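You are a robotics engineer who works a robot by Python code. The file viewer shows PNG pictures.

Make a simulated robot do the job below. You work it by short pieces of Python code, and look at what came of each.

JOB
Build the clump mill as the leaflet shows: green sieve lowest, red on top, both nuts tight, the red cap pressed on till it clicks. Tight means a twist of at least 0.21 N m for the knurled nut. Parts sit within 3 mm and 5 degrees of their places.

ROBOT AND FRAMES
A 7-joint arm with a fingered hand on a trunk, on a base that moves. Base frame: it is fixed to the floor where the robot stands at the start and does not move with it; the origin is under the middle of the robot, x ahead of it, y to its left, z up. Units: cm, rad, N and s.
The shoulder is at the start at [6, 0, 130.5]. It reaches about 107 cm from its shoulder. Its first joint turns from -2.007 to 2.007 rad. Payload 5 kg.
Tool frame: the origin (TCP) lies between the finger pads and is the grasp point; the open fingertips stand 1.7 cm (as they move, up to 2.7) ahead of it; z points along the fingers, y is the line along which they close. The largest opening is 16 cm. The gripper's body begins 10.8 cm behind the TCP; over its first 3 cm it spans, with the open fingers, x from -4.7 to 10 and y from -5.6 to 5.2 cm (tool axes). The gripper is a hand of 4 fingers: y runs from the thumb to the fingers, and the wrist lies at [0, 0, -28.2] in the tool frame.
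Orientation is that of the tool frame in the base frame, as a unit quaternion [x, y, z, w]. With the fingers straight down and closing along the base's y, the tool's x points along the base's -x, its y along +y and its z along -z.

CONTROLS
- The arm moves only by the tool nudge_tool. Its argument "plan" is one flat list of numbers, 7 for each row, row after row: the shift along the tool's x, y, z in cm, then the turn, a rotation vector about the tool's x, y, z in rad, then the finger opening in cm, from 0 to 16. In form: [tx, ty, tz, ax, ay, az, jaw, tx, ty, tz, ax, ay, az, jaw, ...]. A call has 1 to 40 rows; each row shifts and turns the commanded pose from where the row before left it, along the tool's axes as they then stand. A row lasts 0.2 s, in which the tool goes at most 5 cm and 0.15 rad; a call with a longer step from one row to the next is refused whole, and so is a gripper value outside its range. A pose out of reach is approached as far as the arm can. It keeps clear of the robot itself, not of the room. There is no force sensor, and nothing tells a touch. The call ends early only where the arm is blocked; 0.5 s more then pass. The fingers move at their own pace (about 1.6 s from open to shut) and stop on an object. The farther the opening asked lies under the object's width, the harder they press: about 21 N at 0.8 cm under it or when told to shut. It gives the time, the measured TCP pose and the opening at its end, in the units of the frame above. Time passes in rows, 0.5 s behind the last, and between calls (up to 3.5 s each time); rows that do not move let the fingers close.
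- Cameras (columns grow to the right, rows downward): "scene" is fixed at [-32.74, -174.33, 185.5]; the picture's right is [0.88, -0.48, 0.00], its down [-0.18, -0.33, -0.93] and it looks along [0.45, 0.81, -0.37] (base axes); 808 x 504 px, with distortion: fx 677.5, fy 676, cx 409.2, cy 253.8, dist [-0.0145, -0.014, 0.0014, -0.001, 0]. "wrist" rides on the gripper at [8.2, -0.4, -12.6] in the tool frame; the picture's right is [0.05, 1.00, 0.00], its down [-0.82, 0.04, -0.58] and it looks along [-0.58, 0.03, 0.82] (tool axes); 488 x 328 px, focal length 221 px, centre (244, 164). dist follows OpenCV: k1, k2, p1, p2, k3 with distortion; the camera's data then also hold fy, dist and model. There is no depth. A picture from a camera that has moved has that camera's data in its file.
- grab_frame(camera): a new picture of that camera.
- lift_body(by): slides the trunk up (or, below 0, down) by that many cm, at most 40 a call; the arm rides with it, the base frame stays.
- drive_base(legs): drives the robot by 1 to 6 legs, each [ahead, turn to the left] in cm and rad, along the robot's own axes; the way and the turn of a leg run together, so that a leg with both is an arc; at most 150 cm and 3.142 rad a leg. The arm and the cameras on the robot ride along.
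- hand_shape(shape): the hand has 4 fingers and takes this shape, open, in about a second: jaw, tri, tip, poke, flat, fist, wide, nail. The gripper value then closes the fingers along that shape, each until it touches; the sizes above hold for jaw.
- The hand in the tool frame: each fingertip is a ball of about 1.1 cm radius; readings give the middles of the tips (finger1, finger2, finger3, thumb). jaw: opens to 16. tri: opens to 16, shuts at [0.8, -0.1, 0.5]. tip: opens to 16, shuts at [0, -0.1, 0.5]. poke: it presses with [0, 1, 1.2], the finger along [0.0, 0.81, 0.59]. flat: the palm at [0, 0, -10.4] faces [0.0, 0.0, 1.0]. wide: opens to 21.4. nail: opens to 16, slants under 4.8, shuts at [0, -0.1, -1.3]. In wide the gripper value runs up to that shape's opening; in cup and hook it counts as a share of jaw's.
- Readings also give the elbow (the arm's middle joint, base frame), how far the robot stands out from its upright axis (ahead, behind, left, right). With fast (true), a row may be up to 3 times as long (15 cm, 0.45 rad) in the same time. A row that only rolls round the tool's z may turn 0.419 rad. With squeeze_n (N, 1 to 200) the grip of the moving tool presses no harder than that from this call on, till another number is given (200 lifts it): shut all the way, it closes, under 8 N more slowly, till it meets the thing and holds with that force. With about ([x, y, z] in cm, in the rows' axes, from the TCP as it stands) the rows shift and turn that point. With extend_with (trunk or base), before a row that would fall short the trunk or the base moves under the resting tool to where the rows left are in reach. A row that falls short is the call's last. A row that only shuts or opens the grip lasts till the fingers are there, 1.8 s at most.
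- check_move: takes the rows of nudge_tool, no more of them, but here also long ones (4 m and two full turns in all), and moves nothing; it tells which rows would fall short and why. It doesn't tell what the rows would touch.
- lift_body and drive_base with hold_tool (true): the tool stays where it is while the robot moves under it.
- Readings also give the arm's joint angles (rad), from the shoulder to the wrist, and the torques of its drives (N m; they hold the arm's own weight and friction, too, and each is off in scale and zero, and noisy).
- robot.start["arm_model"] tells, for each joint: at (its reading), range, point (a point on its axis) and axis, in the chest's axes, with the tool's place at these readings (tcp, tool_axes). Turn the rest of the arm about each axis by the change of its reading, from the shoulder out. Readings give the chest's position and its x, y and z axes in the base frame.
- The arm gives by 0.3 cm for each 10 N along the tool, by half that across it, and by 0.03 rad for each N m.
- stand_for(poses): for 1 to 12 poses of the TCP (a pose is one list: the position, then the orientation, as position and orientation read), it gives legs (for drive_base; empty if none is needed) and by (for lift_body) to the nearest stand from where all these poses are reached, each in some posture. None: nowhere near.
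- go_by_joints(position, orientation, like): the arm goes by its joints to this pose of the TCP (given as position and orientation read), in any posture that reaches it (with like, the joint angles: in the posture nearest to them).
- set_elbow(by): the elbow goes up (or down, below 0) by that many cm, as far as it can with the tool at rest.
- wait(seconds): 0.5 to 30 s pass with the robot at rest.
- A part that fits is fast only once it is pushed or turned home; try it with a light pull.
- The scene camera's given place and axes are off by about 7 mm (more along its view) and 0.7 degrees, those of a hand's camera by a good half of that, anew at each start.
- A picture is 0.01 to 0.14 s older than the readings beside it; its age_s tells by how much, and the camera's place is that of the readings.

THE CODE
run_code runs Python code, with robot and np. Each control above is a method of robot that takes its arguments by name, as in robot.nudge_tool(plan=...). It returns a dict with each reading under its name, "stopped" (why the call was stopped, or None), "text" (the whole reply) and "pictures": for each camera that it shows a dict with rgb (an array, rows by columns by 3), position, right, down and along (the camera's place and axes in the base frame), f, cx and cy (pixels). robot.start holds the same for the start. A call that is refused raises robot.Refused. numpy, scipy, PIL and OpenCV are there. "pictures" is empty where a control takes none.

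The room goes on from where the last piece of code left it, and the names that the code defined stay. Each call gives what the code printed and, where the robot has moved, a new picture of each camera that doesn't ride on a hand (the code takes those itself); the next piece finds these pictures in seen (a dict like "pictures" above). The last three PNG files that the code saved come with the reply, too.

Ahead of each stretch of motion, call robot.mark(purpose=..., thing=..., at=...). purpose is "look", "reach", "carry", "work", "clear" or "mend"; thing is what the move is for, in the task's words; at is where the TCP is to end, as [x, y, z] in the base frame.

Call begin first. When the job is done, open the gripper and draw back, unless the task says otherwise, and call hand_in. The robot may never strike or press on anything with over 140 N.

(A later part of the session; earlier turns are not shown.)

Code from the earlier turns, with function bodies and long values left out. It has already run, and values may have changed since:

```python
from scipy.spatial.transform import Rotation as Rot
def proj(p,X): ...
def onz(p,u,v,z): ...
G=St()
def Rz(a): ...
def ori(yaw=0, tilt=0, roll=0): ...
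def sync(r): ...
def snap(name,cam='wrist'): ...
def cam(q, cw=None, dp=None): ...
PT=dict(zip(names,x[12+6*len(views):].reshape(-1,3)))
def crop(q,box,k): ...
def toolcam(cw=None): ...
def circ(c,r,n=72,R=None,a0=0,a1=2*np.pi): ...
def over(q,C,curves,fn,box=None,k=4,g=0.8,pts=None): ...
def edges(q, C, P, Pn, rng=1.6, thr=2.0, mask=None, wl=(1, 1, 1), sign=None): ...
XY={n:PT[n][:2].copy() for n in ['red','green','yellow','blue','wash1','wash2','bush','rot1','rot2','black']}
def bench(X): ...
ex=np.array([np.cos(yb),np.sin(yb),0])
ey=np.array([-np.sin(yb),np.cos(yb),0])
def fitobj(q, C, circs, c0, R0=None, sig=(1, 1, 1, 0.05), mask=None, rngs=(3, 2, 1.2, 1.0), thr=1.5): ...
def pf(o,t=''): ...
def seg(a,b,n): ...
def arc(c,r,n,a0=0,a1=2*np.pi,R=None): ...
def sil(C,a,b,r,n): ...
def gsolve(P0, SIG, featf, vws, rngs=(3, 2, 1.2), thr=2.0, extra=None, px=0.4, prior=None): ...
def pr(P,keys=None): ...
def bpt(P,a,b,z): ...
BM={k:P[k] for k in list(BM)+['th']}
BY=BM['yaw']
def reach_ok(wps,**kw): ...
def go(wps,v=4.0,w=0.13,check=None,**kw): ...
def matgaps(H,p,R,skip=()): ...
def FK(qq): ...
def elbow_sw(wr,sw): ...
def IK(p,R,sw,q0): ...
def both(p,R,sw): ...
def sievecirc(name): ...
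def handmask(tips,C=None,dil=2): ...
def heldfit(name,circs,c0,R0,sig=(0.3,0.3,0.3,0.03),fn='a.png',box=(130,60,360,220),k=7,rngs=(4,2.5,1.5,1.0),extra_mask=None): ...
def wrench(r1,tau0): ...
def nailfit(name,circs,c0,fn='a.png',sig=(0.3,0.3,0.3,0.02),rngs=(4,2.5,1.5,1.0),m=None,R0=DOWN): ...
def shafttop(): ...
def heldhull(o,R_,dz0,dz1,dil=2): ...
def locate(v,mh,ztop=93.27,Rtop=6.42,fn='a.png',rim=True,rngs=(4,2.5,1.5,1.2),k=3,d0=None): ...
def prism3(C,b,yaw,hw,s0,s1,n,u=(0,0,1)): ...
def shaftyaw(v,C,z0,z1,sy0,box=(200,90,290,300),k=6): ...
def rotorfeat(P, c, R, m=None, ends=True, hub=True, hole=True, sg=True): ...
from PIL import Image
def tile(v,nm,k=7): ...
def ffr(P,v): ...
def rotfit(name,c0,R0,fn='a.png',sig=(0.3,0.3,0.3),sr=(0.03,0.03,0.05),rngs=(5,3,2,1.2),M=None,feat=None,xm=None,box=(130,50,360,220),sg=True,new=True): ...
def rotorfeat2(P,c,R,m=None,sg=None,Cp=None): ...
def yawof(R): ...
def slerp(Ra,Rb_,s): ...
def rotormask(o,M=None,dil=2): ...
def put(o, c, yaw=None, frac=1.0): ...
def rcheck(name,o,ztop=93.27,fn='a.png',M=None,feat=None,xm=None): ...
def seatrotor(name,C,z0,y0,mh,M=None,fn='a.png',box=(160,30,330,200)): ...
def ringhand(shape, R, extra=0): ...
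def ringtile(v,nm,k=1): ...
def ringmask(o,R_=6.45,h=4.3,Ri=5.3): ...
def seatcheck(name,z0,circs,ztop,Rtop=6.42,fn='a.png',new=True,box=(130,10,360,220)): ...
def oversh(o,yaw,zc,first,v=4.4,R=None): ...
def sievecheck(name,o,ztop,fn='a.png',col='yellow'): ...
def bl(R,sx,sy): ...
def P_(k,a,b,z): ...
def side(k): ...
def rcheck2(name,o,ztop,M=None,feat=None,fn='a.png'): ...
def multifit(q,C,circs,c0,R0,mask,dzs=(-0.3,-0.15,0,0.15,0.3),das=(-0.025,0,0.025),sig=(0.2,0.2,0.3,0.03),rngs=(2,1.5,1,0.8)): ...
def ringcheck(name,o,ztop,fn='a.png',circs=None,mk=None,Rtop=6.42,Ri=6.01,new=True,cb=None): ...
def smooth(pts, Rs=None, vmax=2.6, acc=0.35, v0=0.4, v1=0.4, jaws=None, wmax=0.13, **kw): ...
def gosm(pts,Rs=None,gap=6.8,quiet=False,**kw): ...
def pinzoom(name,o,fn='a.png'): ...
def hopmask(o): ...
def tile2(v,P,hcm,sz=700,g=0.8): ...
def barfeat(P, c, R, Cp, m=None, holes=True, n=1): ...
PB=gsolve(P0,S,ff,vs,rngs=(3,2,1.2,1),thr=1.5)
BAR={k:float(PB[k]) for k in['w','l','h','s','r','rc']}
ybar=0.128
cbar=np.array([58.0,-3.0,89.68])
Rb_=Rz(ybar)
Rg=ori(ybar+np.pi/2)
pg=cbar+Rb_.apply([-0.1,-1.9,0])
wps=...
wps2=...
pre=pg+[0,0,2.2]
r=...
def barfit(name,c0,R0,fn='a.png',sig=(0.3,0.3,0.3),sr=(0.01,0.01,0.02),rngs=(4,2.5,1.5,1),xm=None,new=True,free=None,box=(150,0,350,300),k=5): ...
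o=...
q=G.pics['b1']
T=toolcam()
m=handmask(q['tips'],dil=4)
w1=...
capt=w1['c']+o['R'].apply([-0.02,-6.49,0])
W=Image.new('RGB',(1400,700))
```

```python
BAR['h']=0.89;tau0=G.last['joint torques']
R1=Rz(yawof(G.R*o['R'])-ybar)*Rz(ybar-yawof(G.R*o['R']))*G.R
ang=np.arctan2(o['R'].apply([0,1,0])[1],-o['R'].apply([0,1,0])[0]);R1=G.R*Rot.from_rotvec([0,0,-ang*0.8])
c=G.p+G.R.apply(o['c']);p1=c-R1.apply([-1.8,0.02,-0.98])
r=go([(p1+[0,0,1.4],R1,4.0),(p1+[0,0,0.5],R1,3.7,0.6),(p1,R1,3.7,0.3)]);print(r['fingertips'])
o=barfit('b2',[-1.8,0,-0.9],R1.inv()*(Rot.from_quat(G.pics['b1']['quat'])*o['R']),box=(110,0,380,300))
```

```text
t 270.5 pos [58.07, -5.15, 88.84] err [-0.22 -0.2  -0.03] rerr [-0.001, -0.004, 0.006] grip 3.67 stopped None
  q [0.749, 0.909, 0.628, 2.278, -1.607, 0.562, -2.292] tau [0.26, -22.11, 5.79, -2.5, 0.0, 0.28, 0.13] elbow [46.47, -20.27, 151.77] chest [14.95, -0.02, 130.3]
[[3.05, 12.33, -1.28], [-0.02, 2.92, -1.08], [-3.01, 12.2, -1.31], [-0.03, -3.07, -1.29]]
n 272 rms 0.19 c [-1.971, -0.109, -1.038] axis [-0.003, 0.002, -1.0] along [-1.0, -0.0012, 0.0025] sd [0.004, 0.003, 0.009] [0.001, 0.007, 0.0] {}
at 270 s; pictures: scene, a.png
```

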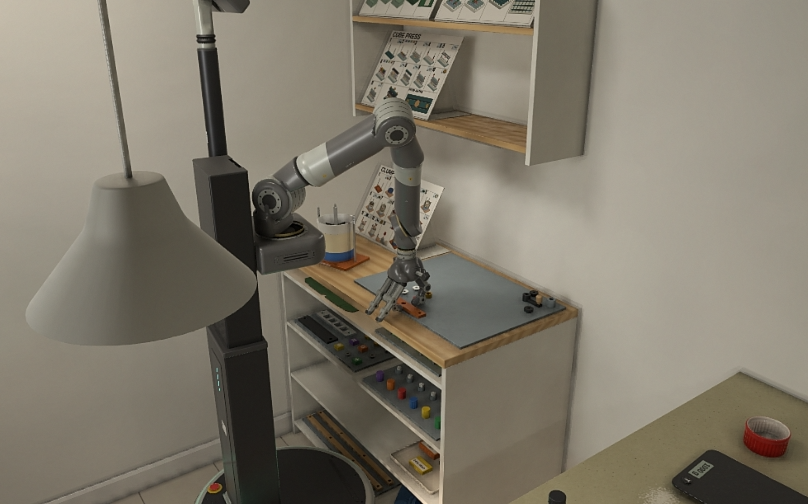

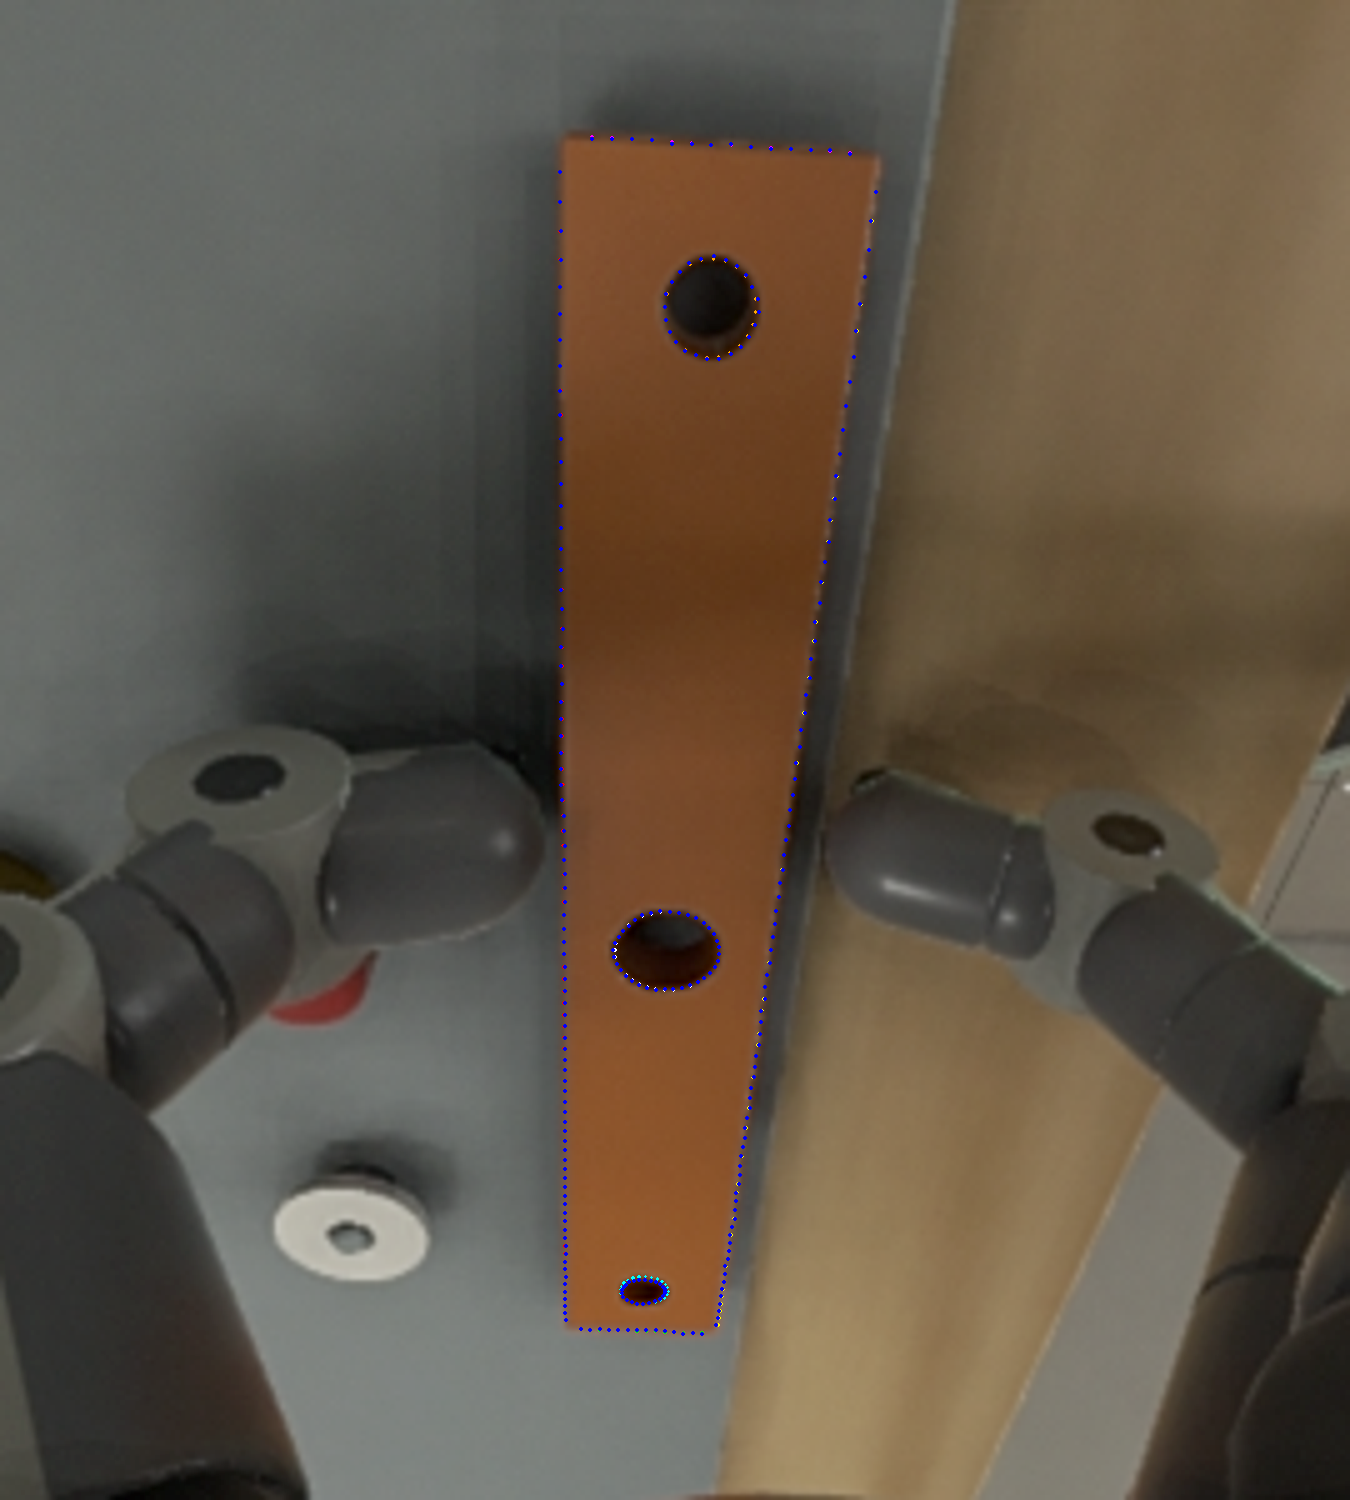

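```python
BAR['h']=1.0
r=go([(G.p+G.R.apply([-0.1,0,0.06]),None,3.4),(None,None,0)],hold=3,squeeze_n=10);print(r['fingertips'])
o=barfit('b3',o['c'],o['R'],box=(110,0,380,300),fn=None)
robot.mark(purpose='carry',thing='orange bar',at=[56.0,43.2,104.2])
r=go([(G.p+[0,0,1.2],None,None,0.4)]);print(r['fingertips'])
o=barfit('b4',o['c'],o['R'],box=(110,0,380,300),sr=(0.05,0.03,0.03),rngs=(8,5,2.5,1.5,1))
```

```text
t 272.6 pos [58.17, -4.98, 88.7] err [-0.11 -0.13 -0.11] rerr [-0.003, -0.003, 0.003] grip 2.55 stopped None
  q [0.744, 0.911, 0.628, 2.276, -1.607, 0.564, -2.29] tau [0.89, -22.2, 6.35, -2.02, -0.05, 0.15, 0.07] elbow [46.41, -20.52, 151.62] chest [14.95, -0.02, 130.3]
[[2.97, 10.23, 0.09], [0.01, 2.12, -1.29], [-3.0, 10.31, 0.13], [0.03, -2.6, -1.56]]
n 244 rms 0.19 c [-1.882, -0.097, -1.111] axis [-0.001, 0.001, -1.0] along [-1.0, 0.0037, 0.0006] sd [0.004, 0.003, 0.009] [0.001, 0.007, 0.0] {}
t 273.7 pos [58.08, -5.06, 89.83] err [-0.2  -0.21 -0.18] rerr [-0.003, -0.003, 0.003] grip 2.21 stopped None
  q [0.757, 0.887, 0.646, 2.286, -1.571, 0.569, -2.323] tau [-0.26, -21.92, 5.33, -1.76, 0.05, 0.22, 0.07] elbow [45.8, -20.3, 152.03] chest [14.97, -0.03, 130.3]
[[2.99, 9.48, 0.42], [0.04, 1.96, -1.19], [-2.93, 9.45, 0.41], [0.03, -2.55, -1.42]]
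n 233 rms 0.21 c [-1.843, -0.195, -0.622] axis [-0.029, -0.148, -0.989] along [-0.9996, 0.0014, 0.0288] sd [0.005, 0.003, 0.011] [0.001, 0.01, 0.0] {}
at 274 s; pictures: scene, a.png
```

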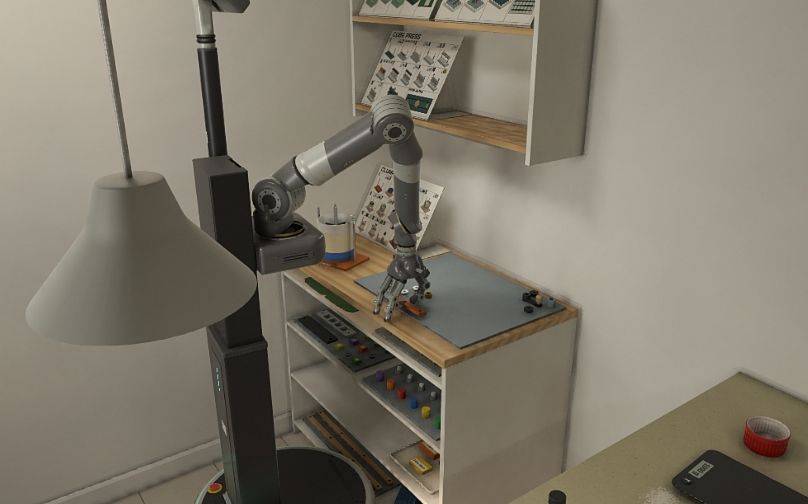

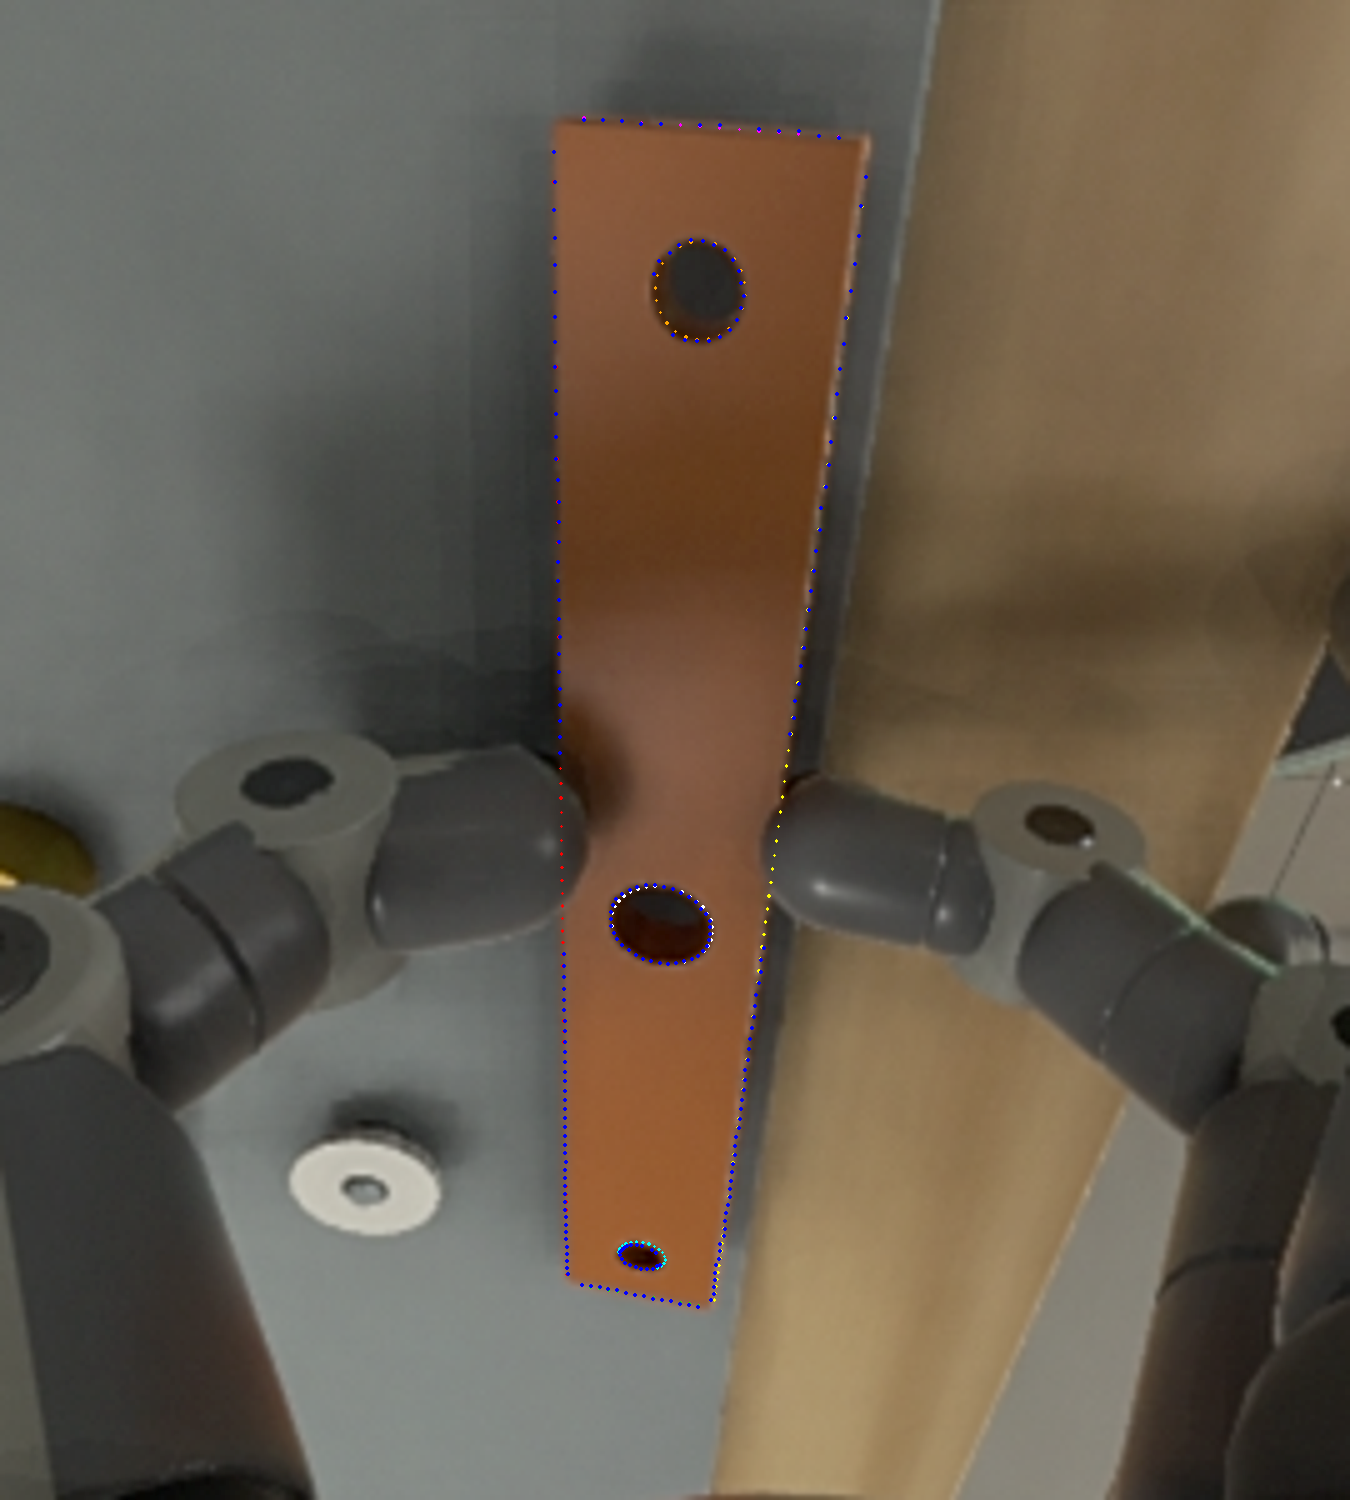

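```python
sync(G.last);o_prev=o
r=gosm([G.p+[0,0,0.9]+0.3*ey,G.p+[0,0,1.5]+3*ey,G.p+[0,0,1.6]+12*ey],vmax=2.0,acc=0.3,v0=0.3,v1=0.4);print(r['fingertips'])
o=barfit('b5',o['c'],o['R'],box=(110,0,380,300),sr=(0.05,0.03,0.03),rngs=(8,5,2.5,1.5,1))
```

```text
12 rows, shelf 25.3
t 276.6 pos [56.6, 6.96, 91.41] err [ 0.01  0.11 -0.02] rerr [0.001, 0.01, -0.0] grip 2.17 stopped None
  q [0.529, 0.887, 0.749, 2.328, -1.597, 0.653, -2.026] tau [-0.05, -20.42, 7.06, -1.95, -0.05, 0.02, 0.24] elbow [49.72, -13.43, 152.85] chest [14.95, 0.06, 130.39]
[[2.99, 9.48, 0.42], [0.04, 1.96, -1.19], [-2.93, 9.45, 0.41], [0.03, -2.55, -1.42]]
Traceback (most recent call last):
  File "code148", line 3, in <module>
    o=barfit('b5',o['c'],o['R'],box=(110,0,380,300),sr=(0.05,0.03,0.03),rngs=(8,5,2.5,1.5,1))
  File "code144", line 10, in barfit
    P=gsolve(dict(BAR,c=c0,rv=np.zeros(3)),dict(c=np.array(sig),rv=np.array(sr),**(free or {})),ff,[name],rngs=rngs)
  File "code22", line 48, in gsolve
    s_=least_squares(f,x,loss=loss,x_scale=sg,max_nfev=25);x=s_.x
  File "code22", line 38, in f
    A=np.concatenate([A[ok] for (A,_,_,_),(ok,_,_) in zip(F,E[v])])
                      ~^^^^
IndexError: boolean index did not match indexed array along axis 0; size of axis is 14 but size of corresponding boolean axis is 24
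at 277 s; pictures: scene
```

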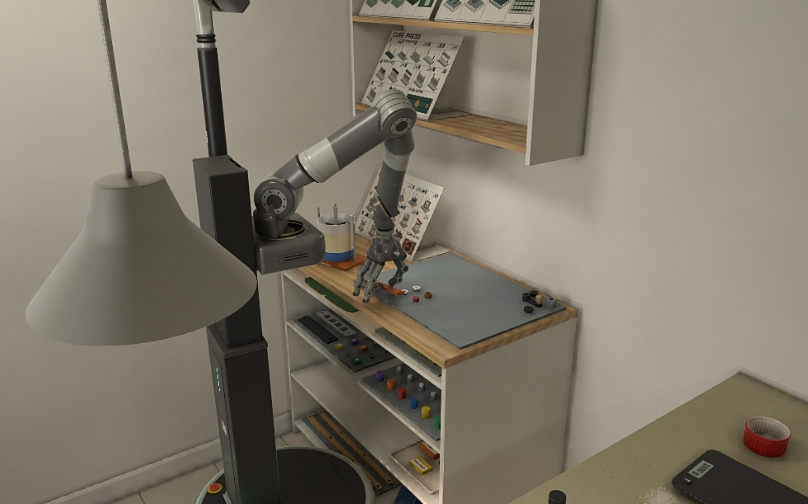

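```python
import inspect
print(BAR); print(o_prev); print(G.p, yawof(G.R), G.jaw, list(G.pics.keys())[-8:])
```

```text
{'w': 1.4974742495429252, 'l': 10.007345642750428, 'h': 1.0, 's': 8.6, 'r': 0.455, 'rc': 0.755}
{'c': array([-1.84, -0.19, -0.62]), 'R': Rotation.from_matrix(array([[ 0.  , -1.  , -0.03],
                            [-0.99,  0.  , -0.15],
                            [ 0.15,  0.03, -0.99]])), 'axis': array([-0.03, -0.15, -0.99]), 'P': {'w': 1.4974742495429252, 'l': 10.007345642750428, 'h': 1.0, 's': 8.6, 'r': 0.455, 'rc': 0.755, 'c': array([-1.84, -0.19, -0.62]), 'rv': array([-0.03,  0.15, -0.  ]), '_sd': {'c': array([0.  , 0.  , 0.01]), 'rv': array([0.  , 0.01, 0.  ])}, '_pts': {'b4': array([[220.37,  29.98],
       [220.44,  35.86],
       [220.38,  41.58],
       [220.45,  47.14],
       [220.52,  52.56],
       [220.46,  57.84],
       [220.52,  62.98],
       [220.46,  68.  ],
       [220.52,  72.89],
       [220.7 ,  77.65],
       [220.64,  82.3 ],
       [220.69,  86.84],
       [220.75,  91.27],
       [221.17,  95.59],
       [221.35,  99.82],
       [221.28, 103.95],
       [221.2 , 107.98],
       [221.13, 111.93],
       [221.17, 115.78],
       [221.34, 119.55],
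       [221.39, 123.24],
       [221.43, 126.85],
       [221.35, 130.39],
       [221.4 , 133.84],
       [221.44, 137.23],
       [221.48, 140.55],
       [221.52, 143.8 ],
       [221.56, 146.98],
       [221.6 , 150.1 ],
       [222.22, 190.38],
       [222.37, 192.69],
       [222.4 , 194.97],
       [222.3 , 197.2 ],
       [222.33, 199.4 ],
       [222.35, 201.57],
       [222.51, 203.69],
       [222.53, 205.78],
       [222.43, 207.84],
       [222.46, 209.87],
       [222.48, 211.86],
       [222.5 , 213.82],
       [222.53, 215.75],
       [222.43, 217.65],
       [222.45, 219.52],
       [222.47, 221.36],
       [222.49, 223.18],
       [222.52, 224.96],
       [222.54, 226.72],
       [222.56, 228.45],
       [222.58, 230.16],
       [222.6 , 231.84],
       [222.5 , 233.5 ],
       [222.52, 235.13],
       [222.54, 236.74],
       [222.56, 238.33],
       [222.58, 239.89],
       [222.59, 241.44],
       [222.61, 242.96],
       [222.63, 244.46],
       [222.65, 245.93],
       [222.79, 247.39],
       [222.81, 248.83],
       [222.83, 250.25],
       [222.85, 251.65],
       [222.86, 253.03],
       [223.13, 254.39],
       [249.12, 260.92],
       [247.33, 260.48],
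       [245.5 , 260.28],
       [243.73, 259.72],
       [241.9 , 259.52],
       [240.1 , 259.2 ],
       [238.34, 258.64],
       [236.52, 258.44],
       [234.73, 258.12],
       [232.98, 257.56],
       [231.17, 257.37],
       [229.4 , 256.93],
       [227.62, 256.61],
       [225.82, 256.42],
       [233.54, 249.93],
       [233.53, 250.59],
       [233.85, 251.35],
       [234.55, 252.01],
       [235.53, 252.48],
       [236.64, 252.8 ],
       [237.76, 253.21],
       [238.93, 253.33],
       [240.02, 253.26],
       [240.89, 252.79],
       [241.57, 252.43],
       [240.77, 250.09],
       [239.97, 249.58],
       [237.95, 248.65],
       [236.83, 248.55],
       [235.78, 248.49],
       [234.91, 248.73],
       [234.27, 249.08],
       [233.8 , 249.44],
       [282.63,  34.82],
       [281.69,  40.77],
       [281.28,  46.62],
       [280.52,  52.27],
       [279.65,  57.74],
       [278.68,  63.05],
       [278.35,  68.31],
       [277.54,  73.36],
       [276.87,  78.3 ],
       [276.47,  83.15],
       [275.71,  87.83],
       [275.21,  92.42],
       [274.61,  96.89],
       [273.65, 101.2 ],
       [273.44, 105.5 ],
       [272.63, 109.62],
       [272.33, 113.72],
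       [271.67, 117.67],
       [271.39, 121.57],
       [270.63, 125.33],
       [270.38, 129.07],
       [269.64, 132.66],
       [269.29, 136.22],
       [268.57, 139.65],
       [268.36, 143.08],
       [267.54, 146.35],
       [262.27, 189.01],
       [261.7 , 191.41],
       [261.62, 193.83],
       [261.3 , 196.18],
       [260.62, 198.43],
       [260.56, 200.73],
       [260.38, 202.97],
       [259.84, 205.12],
       [259.43, 207.25],
       [259.26, 209.38],
       [259.11, 211.48],
       [258.58, 213.49],
       [258.43, 215.52],
       [258.29, 217.51],
       [257.9 , 219.44],
       [257.64, 221.35],
       [257.51, 223.26],
       [257.39, 225.13],
       [256.77, 226.9 ],
       [256.53, 228.7 ],
       [256.41, 230.49],
       [256.17, 232.23],
       [255.82, 233.93],
       [255.71, 235.64],
       [255.49, 237.3 ],
       [255.51, 238.98],
       [255.17, 240.57],
       [254.71, 242.13],
       [254.5 , 243.7 ],
       [254.41, 245.27],
       [254.2 , 246.79],
       [253.51, 248.23],
       [253.43, 249.73],
       [253.35, 251.21],
       [252.79, 252.6 ],
       [252.6 , 254.02],
       [252.53, 255.44],
       [252.34, 256.82],
       [252.28, 258.2 ],
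       [251.73, 259.5 ],
       [277.2 ,  27.07],
       [273.21,  26.65],
       [269.27,  25.73],
       [265.28,  25.69],
       [261.32,  25.39],
       [253.46,  24.44],
       [249.52,  24.52],
       [241.69,  24.31],
       [237.79,  24.28],
       [233.94,  23.74],
       [230.08,  23.58],
       [226.23,  23.42],
       [244.09,  66.46],
       [246.44,  67.48],
       [248.88,  67.67],
       [251.26,  67.68],
       [253.53,  66.9 ],
       [255.47,  65.41],
       [256.97,  63.44],
       [257.7 ,  61.05],
       [258.33,  58.61],
       [257.74,  56.13],
       [257.3 ,  53.67],
       [256.16,  51.45],
       [254.58,  49.51],
       [252.39,  48.41],
       [250.09,  47.62],
       [247.61,  47.53],
       [245.32,  48.52],
       [243.49,  50.2 ],
       [241.31,  51.8 ],
       [240.37,  54.34],
       [231.67, 183.36],
       [231.79, 184.73],
       [232.33, 186.04],
       [232.93, 187.39],
       [233.99, 188.52],
       [235.25, 189.5 ],
       [236.61, 190.43],
       [238.07, 191.3 ],
       [239.74, 191.75],
       [241.42, 192.1 ],
       [243.12, 192.24],
       [244.79, 192.16],
       [246.34, 191.74],
       [247.83, 191.35],
       [249.12, 190.64],
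       [250.2 , 189.75],
       [250.93, 188.64],
       [251.36, 187.45],
       [251.5 , 186.23],
       [251.48, 185.  ],
       [251.4 , 183.65],
       [250.78, 182.35],
       [249.78, 181.2 ],
       [248.79, 179.89],
       [247.38, 178.9 ],
       [245.8 , 178.08],
       [244.12, 177.36],
       [242.32, 176.98],
       [240.51, 176.6 ],
       [238.7 , 176.59],
       [236.98, 176.97],
       [235.42, 177.58],
       [233.99, 178.32],
       [232.77, 179.29],
       [232.02, 180.59],
       [231.73, 181.99]])}, '_rms': 0.20800248355938508, '_n': 233}}
[56.59  6.85 91.43] -1.4391692808562597 0.0 ['h5', 'h6', 'h7', 'b1', 'b2', 'b3', 'b4', 'b5']
at 277 s; pictures: none, as the robot has not moved
```

```python
def barfeat(P,c,R,Cp,m=None,holes=True,n=1,cl=None):
    T=lambda a,b,z:c+R.apply([a,b,z]);F=[];w,l,h=P['w'],P['l'],P['h']
    if cl is None: cl=R.inv().apply(Cp-c)
    for s_ in(1,-1):
        F.append((*seg(T(s_*w,-l+.3,0),T(s_*w,l-.3,0),40*n),None,m));F.append((*seg(T(-w+.3,s_*l,0),T(w-.3,s_*l,0),7*n),None,m))
        if s_*cl[0]>BAR['w']+2.5: F.append((*seg(T(s_*w,-l+.3,-h),T(s_*w,l-.3,-h),30*n),None,m))
        if s_*cl[1]>BAR['l']+2.5: F.append((*seg(T(-w+.3,s_*l,-h),T(w-.3,s_*l,-h),7*n),None,m))
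        if holes: F.append((*arc(T(0,s_*P['s'],0),P['r'],12*n,R=R),None,m))
    if holes: F.append((*arc(c,P['rc'],18*n,R=R),None,m))
    return F
def barfit(name,c0,R0,fn='a.png',sig=(0.3,0.3,0.3),sr=(0.01,0.01,0.02),rngs=(4,2.5,1.5,1),xm=None,new=True,free=None,box=(150,0,350,300),k=5):
    q=snap(name) if new else G.pics[name];T=toolcam();m=handmask(q['tips'],dil=4)
    if xm is not None: m=m|xm
    cl=R0.inv().apply(T['position']-c0)
    def ff(P,v): return T,barfeat(P,P['c'],R0*Rot.from_rotvec(P['rv']),T['position'],m,n=2,cl=cl)
    P=gsolve(dict(BAR,c=c0,rv=np.zeros(3)),dict(c=np.array(sig),rv=np.array(sr),**(free or {})),ff,[name],rngs=rngs)
    R=R0*Rot.from_rotvec(P['rv']);o=dict(c=P['c'],R=R,axis=R.apply([0,0,1]),P=P)
    print('n',P['_n'],'rms',round(P['_rms'],2),'c',P['c'].round(3).tolist(),'axis',o['axis'].round(3).tolist(),'along',R.apply([0,1,0]).round(4).tolist(),'sd',P['_sd']['c'].round(3).tolist(),P['_sd']['rv'].round(3).tolist(),{k_:round(P[k_],3) for k_ in (free or {})})
    if fn: over(q,T,[f[0] for f in ff(P,0)[1]],fn,box,k,pts=P['_pts'][name])
    return o
o4=barfit('b4',o_prev['c'],o_prev['R'],'a.png',sr=(0.05,0.2,0.03),new=False)
o5=barfit('b5',o_prev['c'],o_prev['R'],'b.png',sr=(0.05,0.2,0.03),new=False)
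print(G.pics['b4']['tips'],G.pics['b5']['tips'])
```

```text
n 236 rms 0.2 c [-1.838, -0.199, -0.631] axis [-0.029, -0.17, -0.985] along [-0.9996, 0.0013, 0.0295] sd [0.005, 0.003, 0.011] [0.001, 0.009, 0.0] {}
n 134 rms 0.3 c [-1.832, -0.173, -0.488] axis [-0.008, -0.038, -0.999] along [-1.0, 0.0013, 0.0079] sd [0.005, 0.004, 0.016] [0.002, 0.014, 0.001] {}
[[2.99, 9.48, 0.42], [0.04, 1.96, -1.19], [-2.93, 9.45, 0.41], [0.03, -2.55, -1.42]] [[2.99, 9.48, 0.42], [0.04, 1.96, -1.19], [-2.93, 9.45, 0.41], [0.03, -2.55, -1.42]]
at 277 s; pictures: a.png, b.png
```

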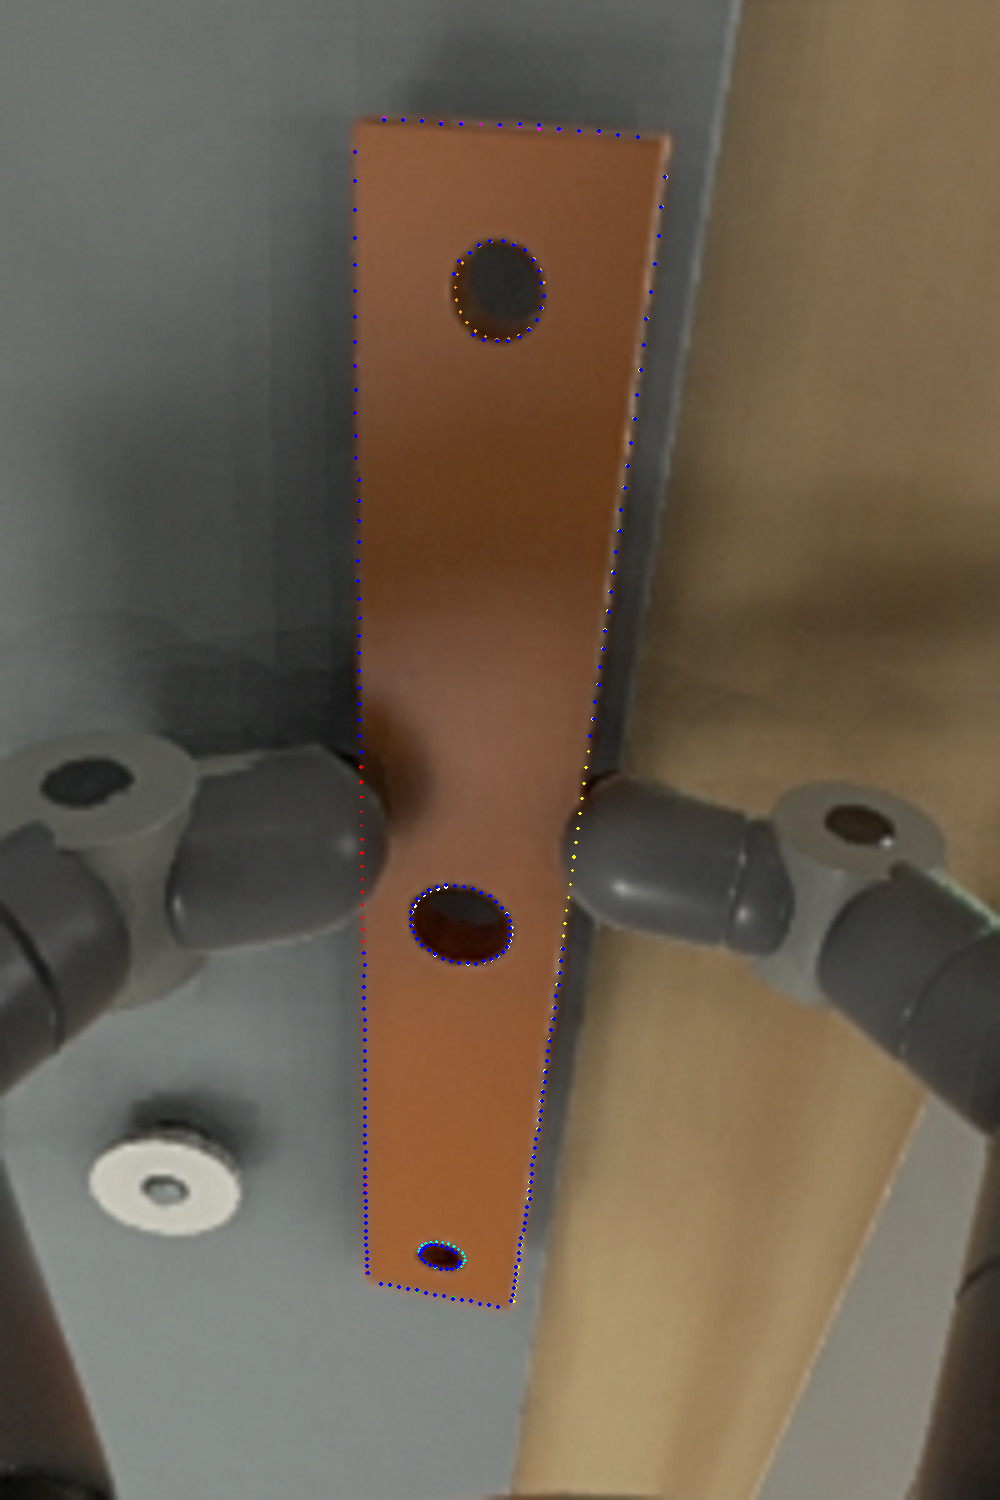

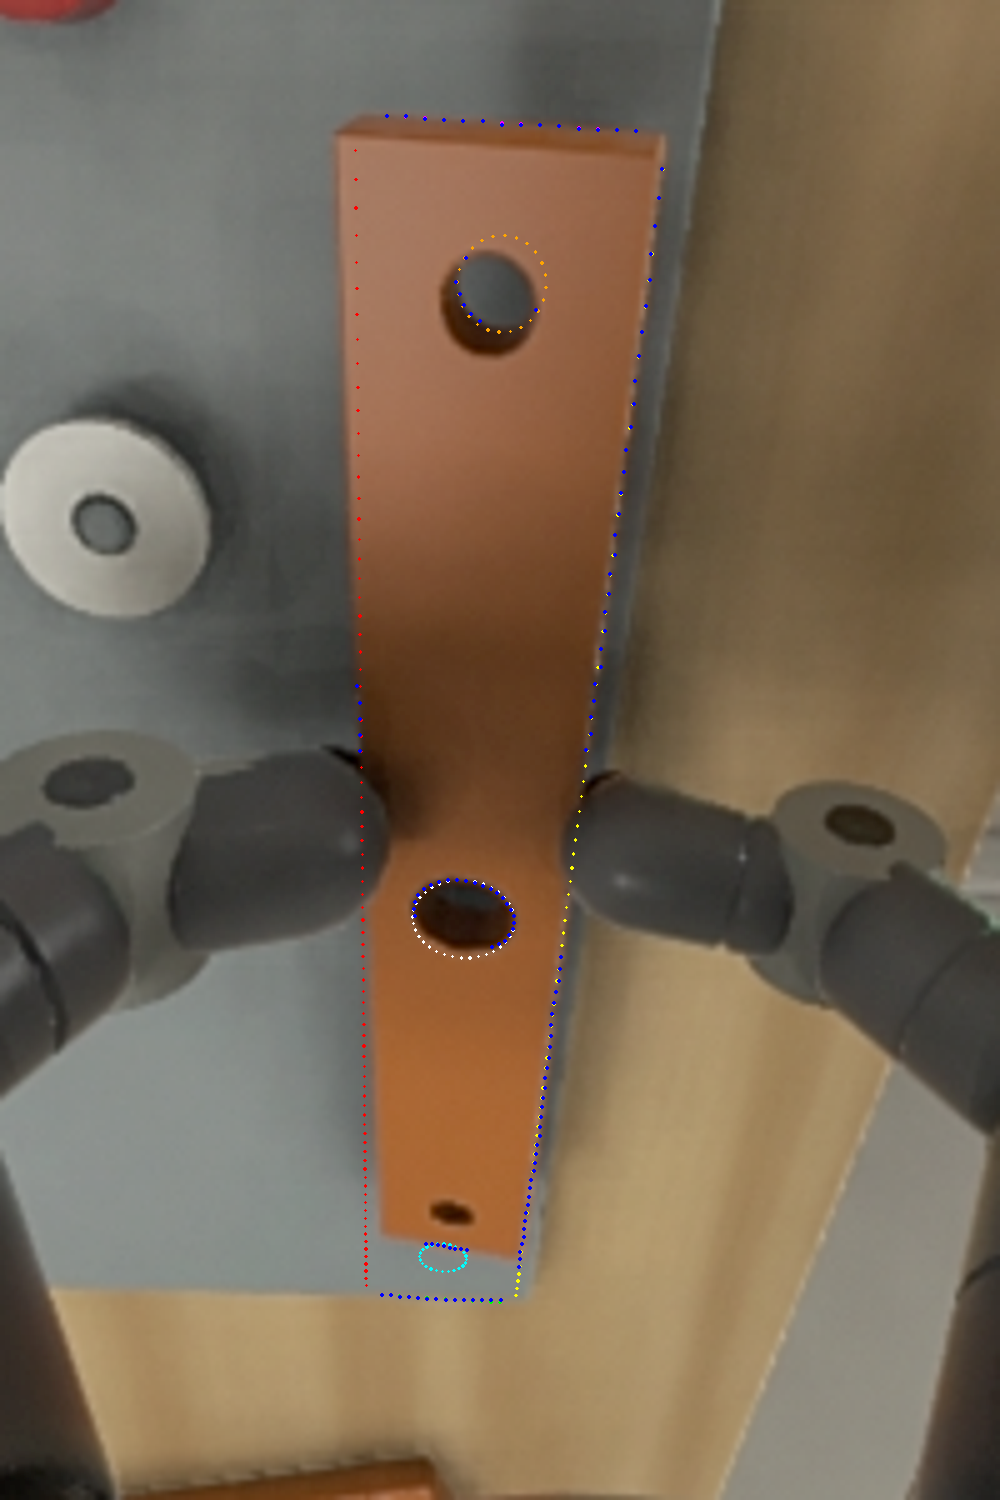

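```python
best=None
for pit in (0.08,0.11,0.14):
    Rp=Rot.from_rotvec([0,pit,0]); piv=np.array([0,0,-0.3])
    c0=piv+Rp.apply(o4['c']-piv); 
    print(pit,(Rp*o4['R']).apply([0,1,0]))
    oo=barfit('b5',c0,Rp*o4['R'],None,sr=(0.05,0.2,0.03),new=False)
    if best is None or oo['P']['_n']/ (oo['P']['_rms']+.1)>best['P']['_n']/(best['P']['_rms']+.1): best=oo
o5=barfit('b5',best['c'],best['R'],'b.png',sr=(0.05,0.2,0.03),new=False)
for a in(-1.5,1.5):
    for b in(-10,10):
        X=G.p+G.R.apply(o5['c']+o5['R'].apply([a,b,-1.0]));print(a,b,X.round(2),bench(X))
```

```text
0.08 [-0.99  0.    0.11]
n 225 rms 0.2 c [-1.854, -0.159, -0.38] axis [-0.112, -0.171, -0.979] along [-0.9937, 0.0177, 0.1103] sd [0.01, 0.003, 0.016] [0.001, 0.01, 0.0] {}
0.11 [-0.99  0.    0.14]
n 232 rms 0.19 c [-1.914, -0.153, -0.313] axis [-0.109, -0.15, -0.983] along [-0.994, 0.0177, 0.108] sd [0.005, 0.003, 0.012] [0.001, 0.009, 0.0] {}
0.14 [-0.99  0.    0.17]
n 246 rms 0.2 c [-1.898, -0.154, -0.332] axis [-0.11, -0.154, -0.982] along [-0.9939, 0.0177, 0.109] sd [0.004, 0.003, 0.011] [0.001, 0.009, 0.0] {}
n 224 rms 0.19 c [-1.861, -0.158, -0.372] axis [-0.111, -0.168, -0.98] along [-0.9938, 0.0177, 0.1099] sd [0.011, 0.003, 0.016] [0.001, 0.01, 0.0] {}
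-1.5 -10 [56.36 -1.44 92.2 ] [55.75 -8.43 92.2 ]
-1.5 10 [53.41 18.21 89.94] [55.26 11.44 89.94]
1.5 -10 [59.3  -1.06 91.7 ] [58.71 -8.41 91.7 ]
1.5 10 [56.34 18.6  89.44] [58.22 11.46 89.44]
at 277 s; pictures: b.png
```

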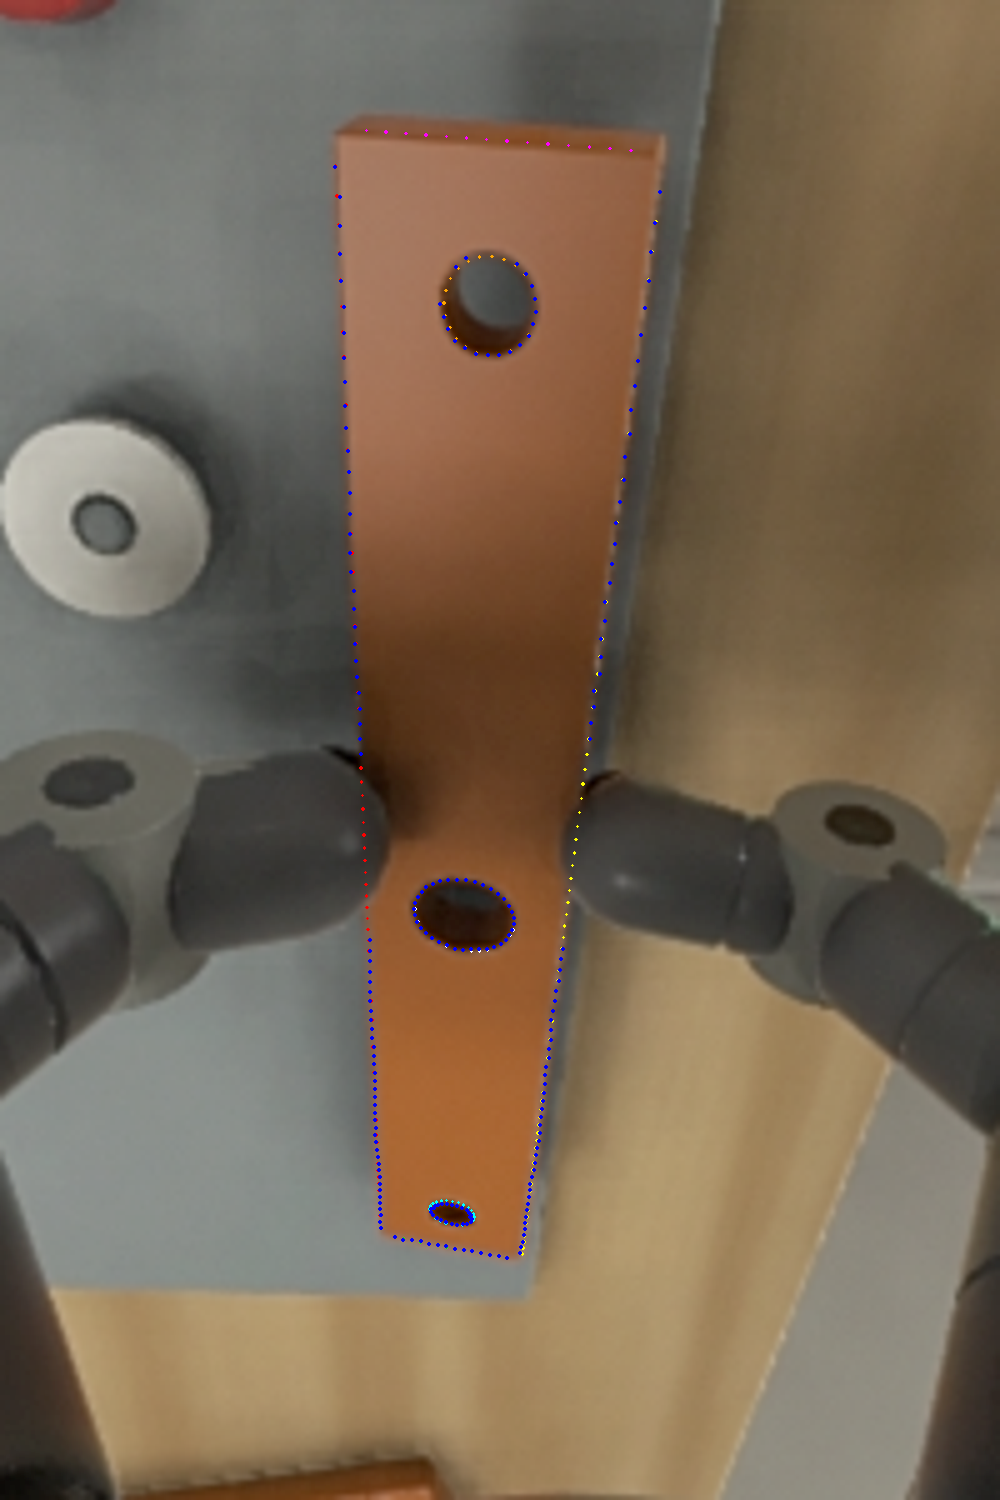

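```python
o=o5
E3=lambda a,b,z: np.array([*(a*np.array(ex)[:2]+b*np.array(ey)[:2]),z])
print(bench(G.p),bench(bpt(BM,0,-8.575,0)))
def rolled(R,a): return R*Rot.from_rotvec([a,0,0])
R1=rolled(G.R,-0.06); print('finger side z',R1.apply([0,9.5,0]))
if R1.apply([0,9.5,0])[2]<0: R1=rolled(G.R,0.06)
print(R1.apply([0,9.5,0]),G.R.apply([0,9.5,0]))
pe=E3(75,19.0,91.0)
robot.mark(purpose='mend',thing='orange bar',at=[*pe[:2].round(1),89.6])
r=gosm([E3(58.5,6.0,91.6),E3(66,12.0,91.6),pe],[G.R,slerp(G.R,R1,.5),R1],vmax=3.0,acc=0.45)
q=snap('b6');crop(q,'a.png',(120,0,380,328),4) if False else None
Image.fromarray(q['rgb']).resize((1464,984),Image.LANCZOS).save('a.png')
```

```text
[57.   -0.23 91.43] [63.05 29.53  0.  ]
finger side z [-9.4  -1.24  0.54]
[-9.4  -1.24  0.54] [-9.42 -1.25 -0.03]
16 rows, shelf 14.4
t 280.2 pos [72.03, 28.32, 91.07] err [-0.03  0.15  0.07] rerr [0.004, 0.005, -0.0] grip 2.12 stopped None
  q [0.082, 1.204, 0.848, 1.557, -1.321, 1.105, -2.44] tau [1.41, -31.38, 11.15, -5.32, 0.15, 0.16, 0.12] elbow [57.95, 0.23, 141.68] chest [14.94, 0.01, 130.21]
at 280 s; pictures: scene, a.png
```

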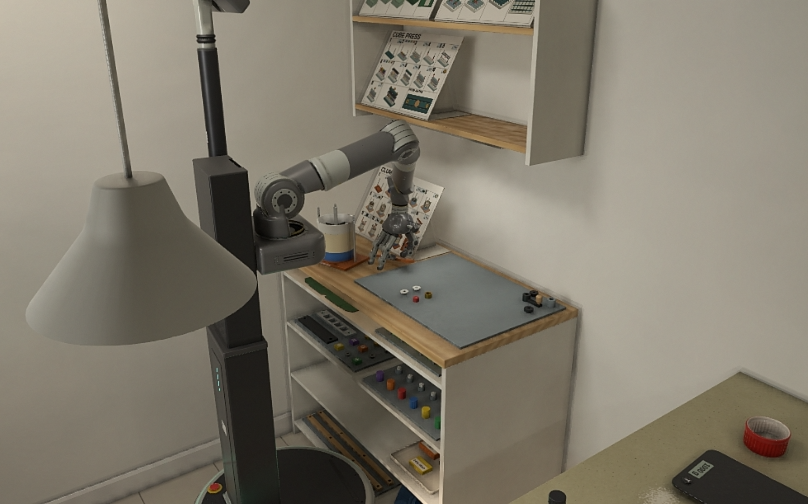

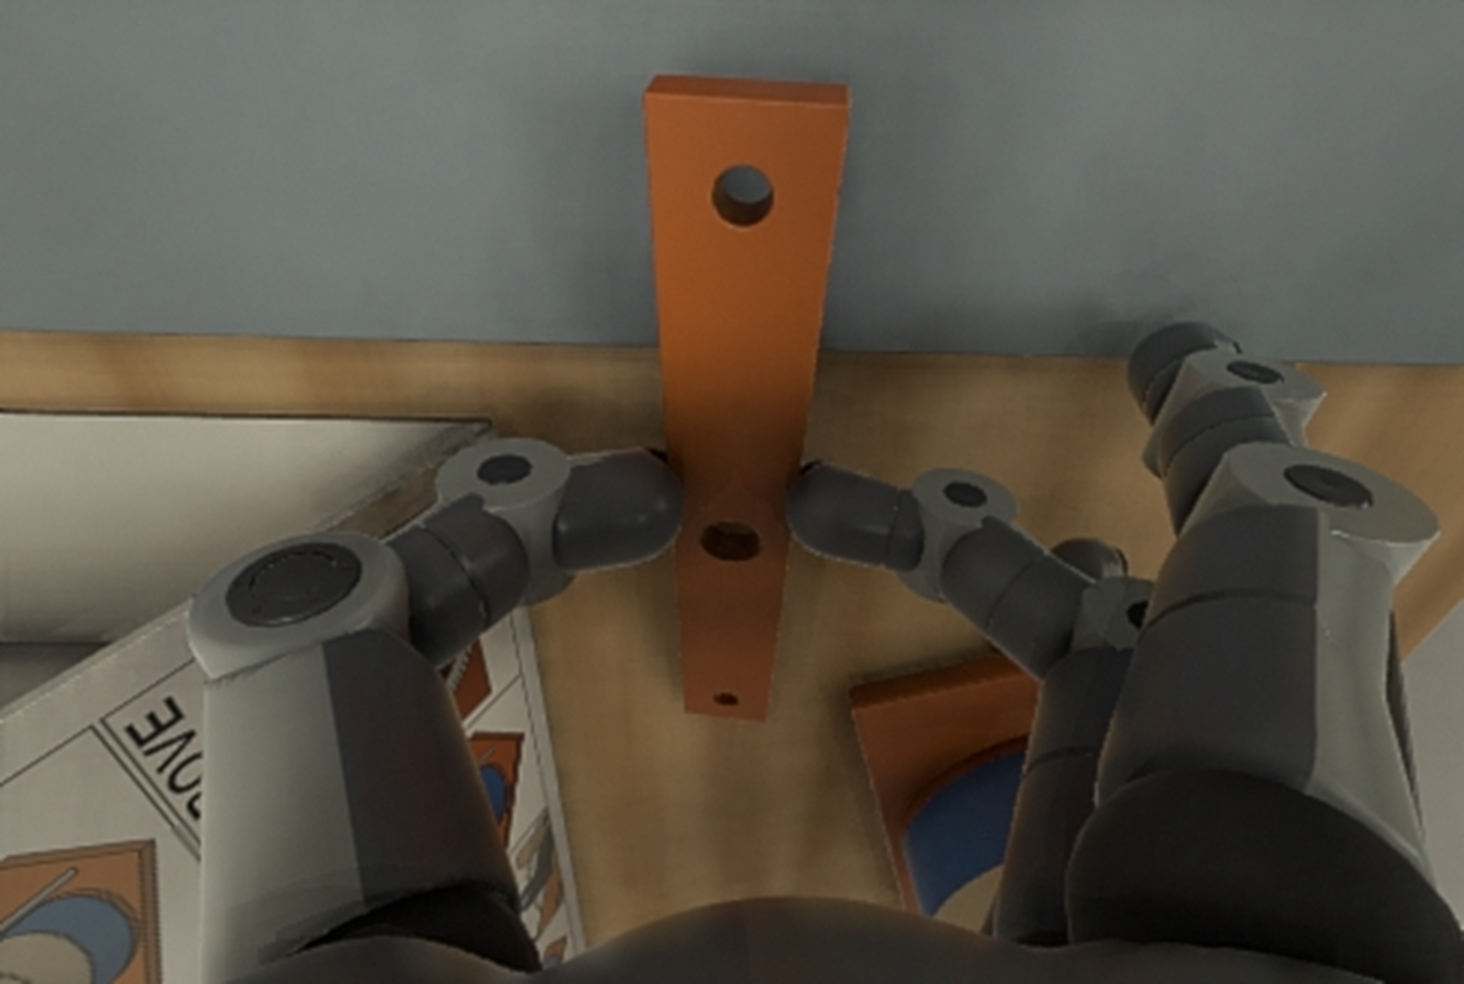

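```python
C=cam(q)
for nm,u,v,z in [('leaf corner',490,422,88.3),('leaf front',535,610,88.3),('leaf front2',580,900,88.3),('plate corner',850,705,89.3),('plate corner b',850,685,88.2),('mat edge',300,338,88.7),('mat edge',1000,354,88.7)]:
    print(nm,bench(onz(C,u/3,v/3,z)))
best=None
for pit in (0.0,0.03,0.06,0.09):
    Rp=Rot.from_rotvec([0,pit,0]); piv=np.array([0,0,-0.3])
    oo=barfit('b6',piv+Rp.apply(o5['c']-piv),Rp*o5['R'],None,sr=(0.05,0.2,0.03),new=False)
    if best is None or oo['P']['_n']/ (oo['P']['_rms']+.1)>best['P']['_n']/(best['P']['_rms']+.1): best=oo
o=barfit('b6',best['c'],best['R'],'b.png',sr=(0.05,0.2,0.03),new=False)
for a in(-1.5,1.5):
    for b in(-10,0,10):
        X=G.p+G.R.apply(o['c']+o['R'].apply([a,b,-1.0]));print(a,b,bench(X))
print(q['tips'])
```

```text
leaf corner [81.46 19.38 88.3 ]
leaf front [81.06 26.36 88.3 ]
leaf front2 [81.11 46.88 88.3 ]
plate corner [70.2  30.17 89.3 ]
plate corner b [69.92 30.45 88.2 ]
mat edge [85.35 17.01 88.7 ]
mat edge [68.38 16.86 88.7 ]
n 188 rms 0.25 c [-1.637, -0.141, -0.285] axis [-0.205, -0.249, -0.947] along [-0.9785, 0.0265, 0.2048] sd [0.008, 0.003, 0.016] [0.002, 0.008, 0.001] {}
n 189 rms 0.25 c [-1.638, -0.141, -0.287] axis [-0.205, -0.248, -0.947] along [-0.9784, 0.0265, 0.2049] sd [0.008, 0.003, 0.015] [0.002, 0.008, 0.001] {}
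n 243 rms 0.29 c [-1.879, -0.104, -0.041] axis [-0.198, -0.112, -0.974] along [-0.9801, 0.0263, 0.1966] sd [0.004, 0.003, 0.011] [0.001, 0.009, 0.0] {}
n 243 rms 0.3 c [-1.879, -0.103, -0.041] axis [-0.198, -0.111, -0.974] along [-0.9801, 0.0264, 0.1967] sd [0.004, 0.003, 0.011] [0.001, 0.009, 0.0] {}
n 243 rms 0.29 c [-1.879, -0.104, -0.041] axis [-0.198, -0.112, -0.974] along [-0.9801, 0.0264, 0.1966] sd [0.004, 0.003, 0.011] [0.001, 0.009, 0.0] {}
-1.5 -10 [73.89 10.87 92.3 ]
-1.5 0 [73.45 20.66 90.32]
-1.5 10 [73.   30.45 88.34]
1.5 -10 [76.85 10.9  91.78]
1.5 0 [76.4  20.69 89.81]
1.5 10 [75.96 30.49 87.83]
[[2.99, 9.48, 0.42], [0.04, 1.96, -1.19], [-2.93, 9.45, 0.41], [0.07, -2.54, -1.45]]
at 280 s; pictures: b.png
```

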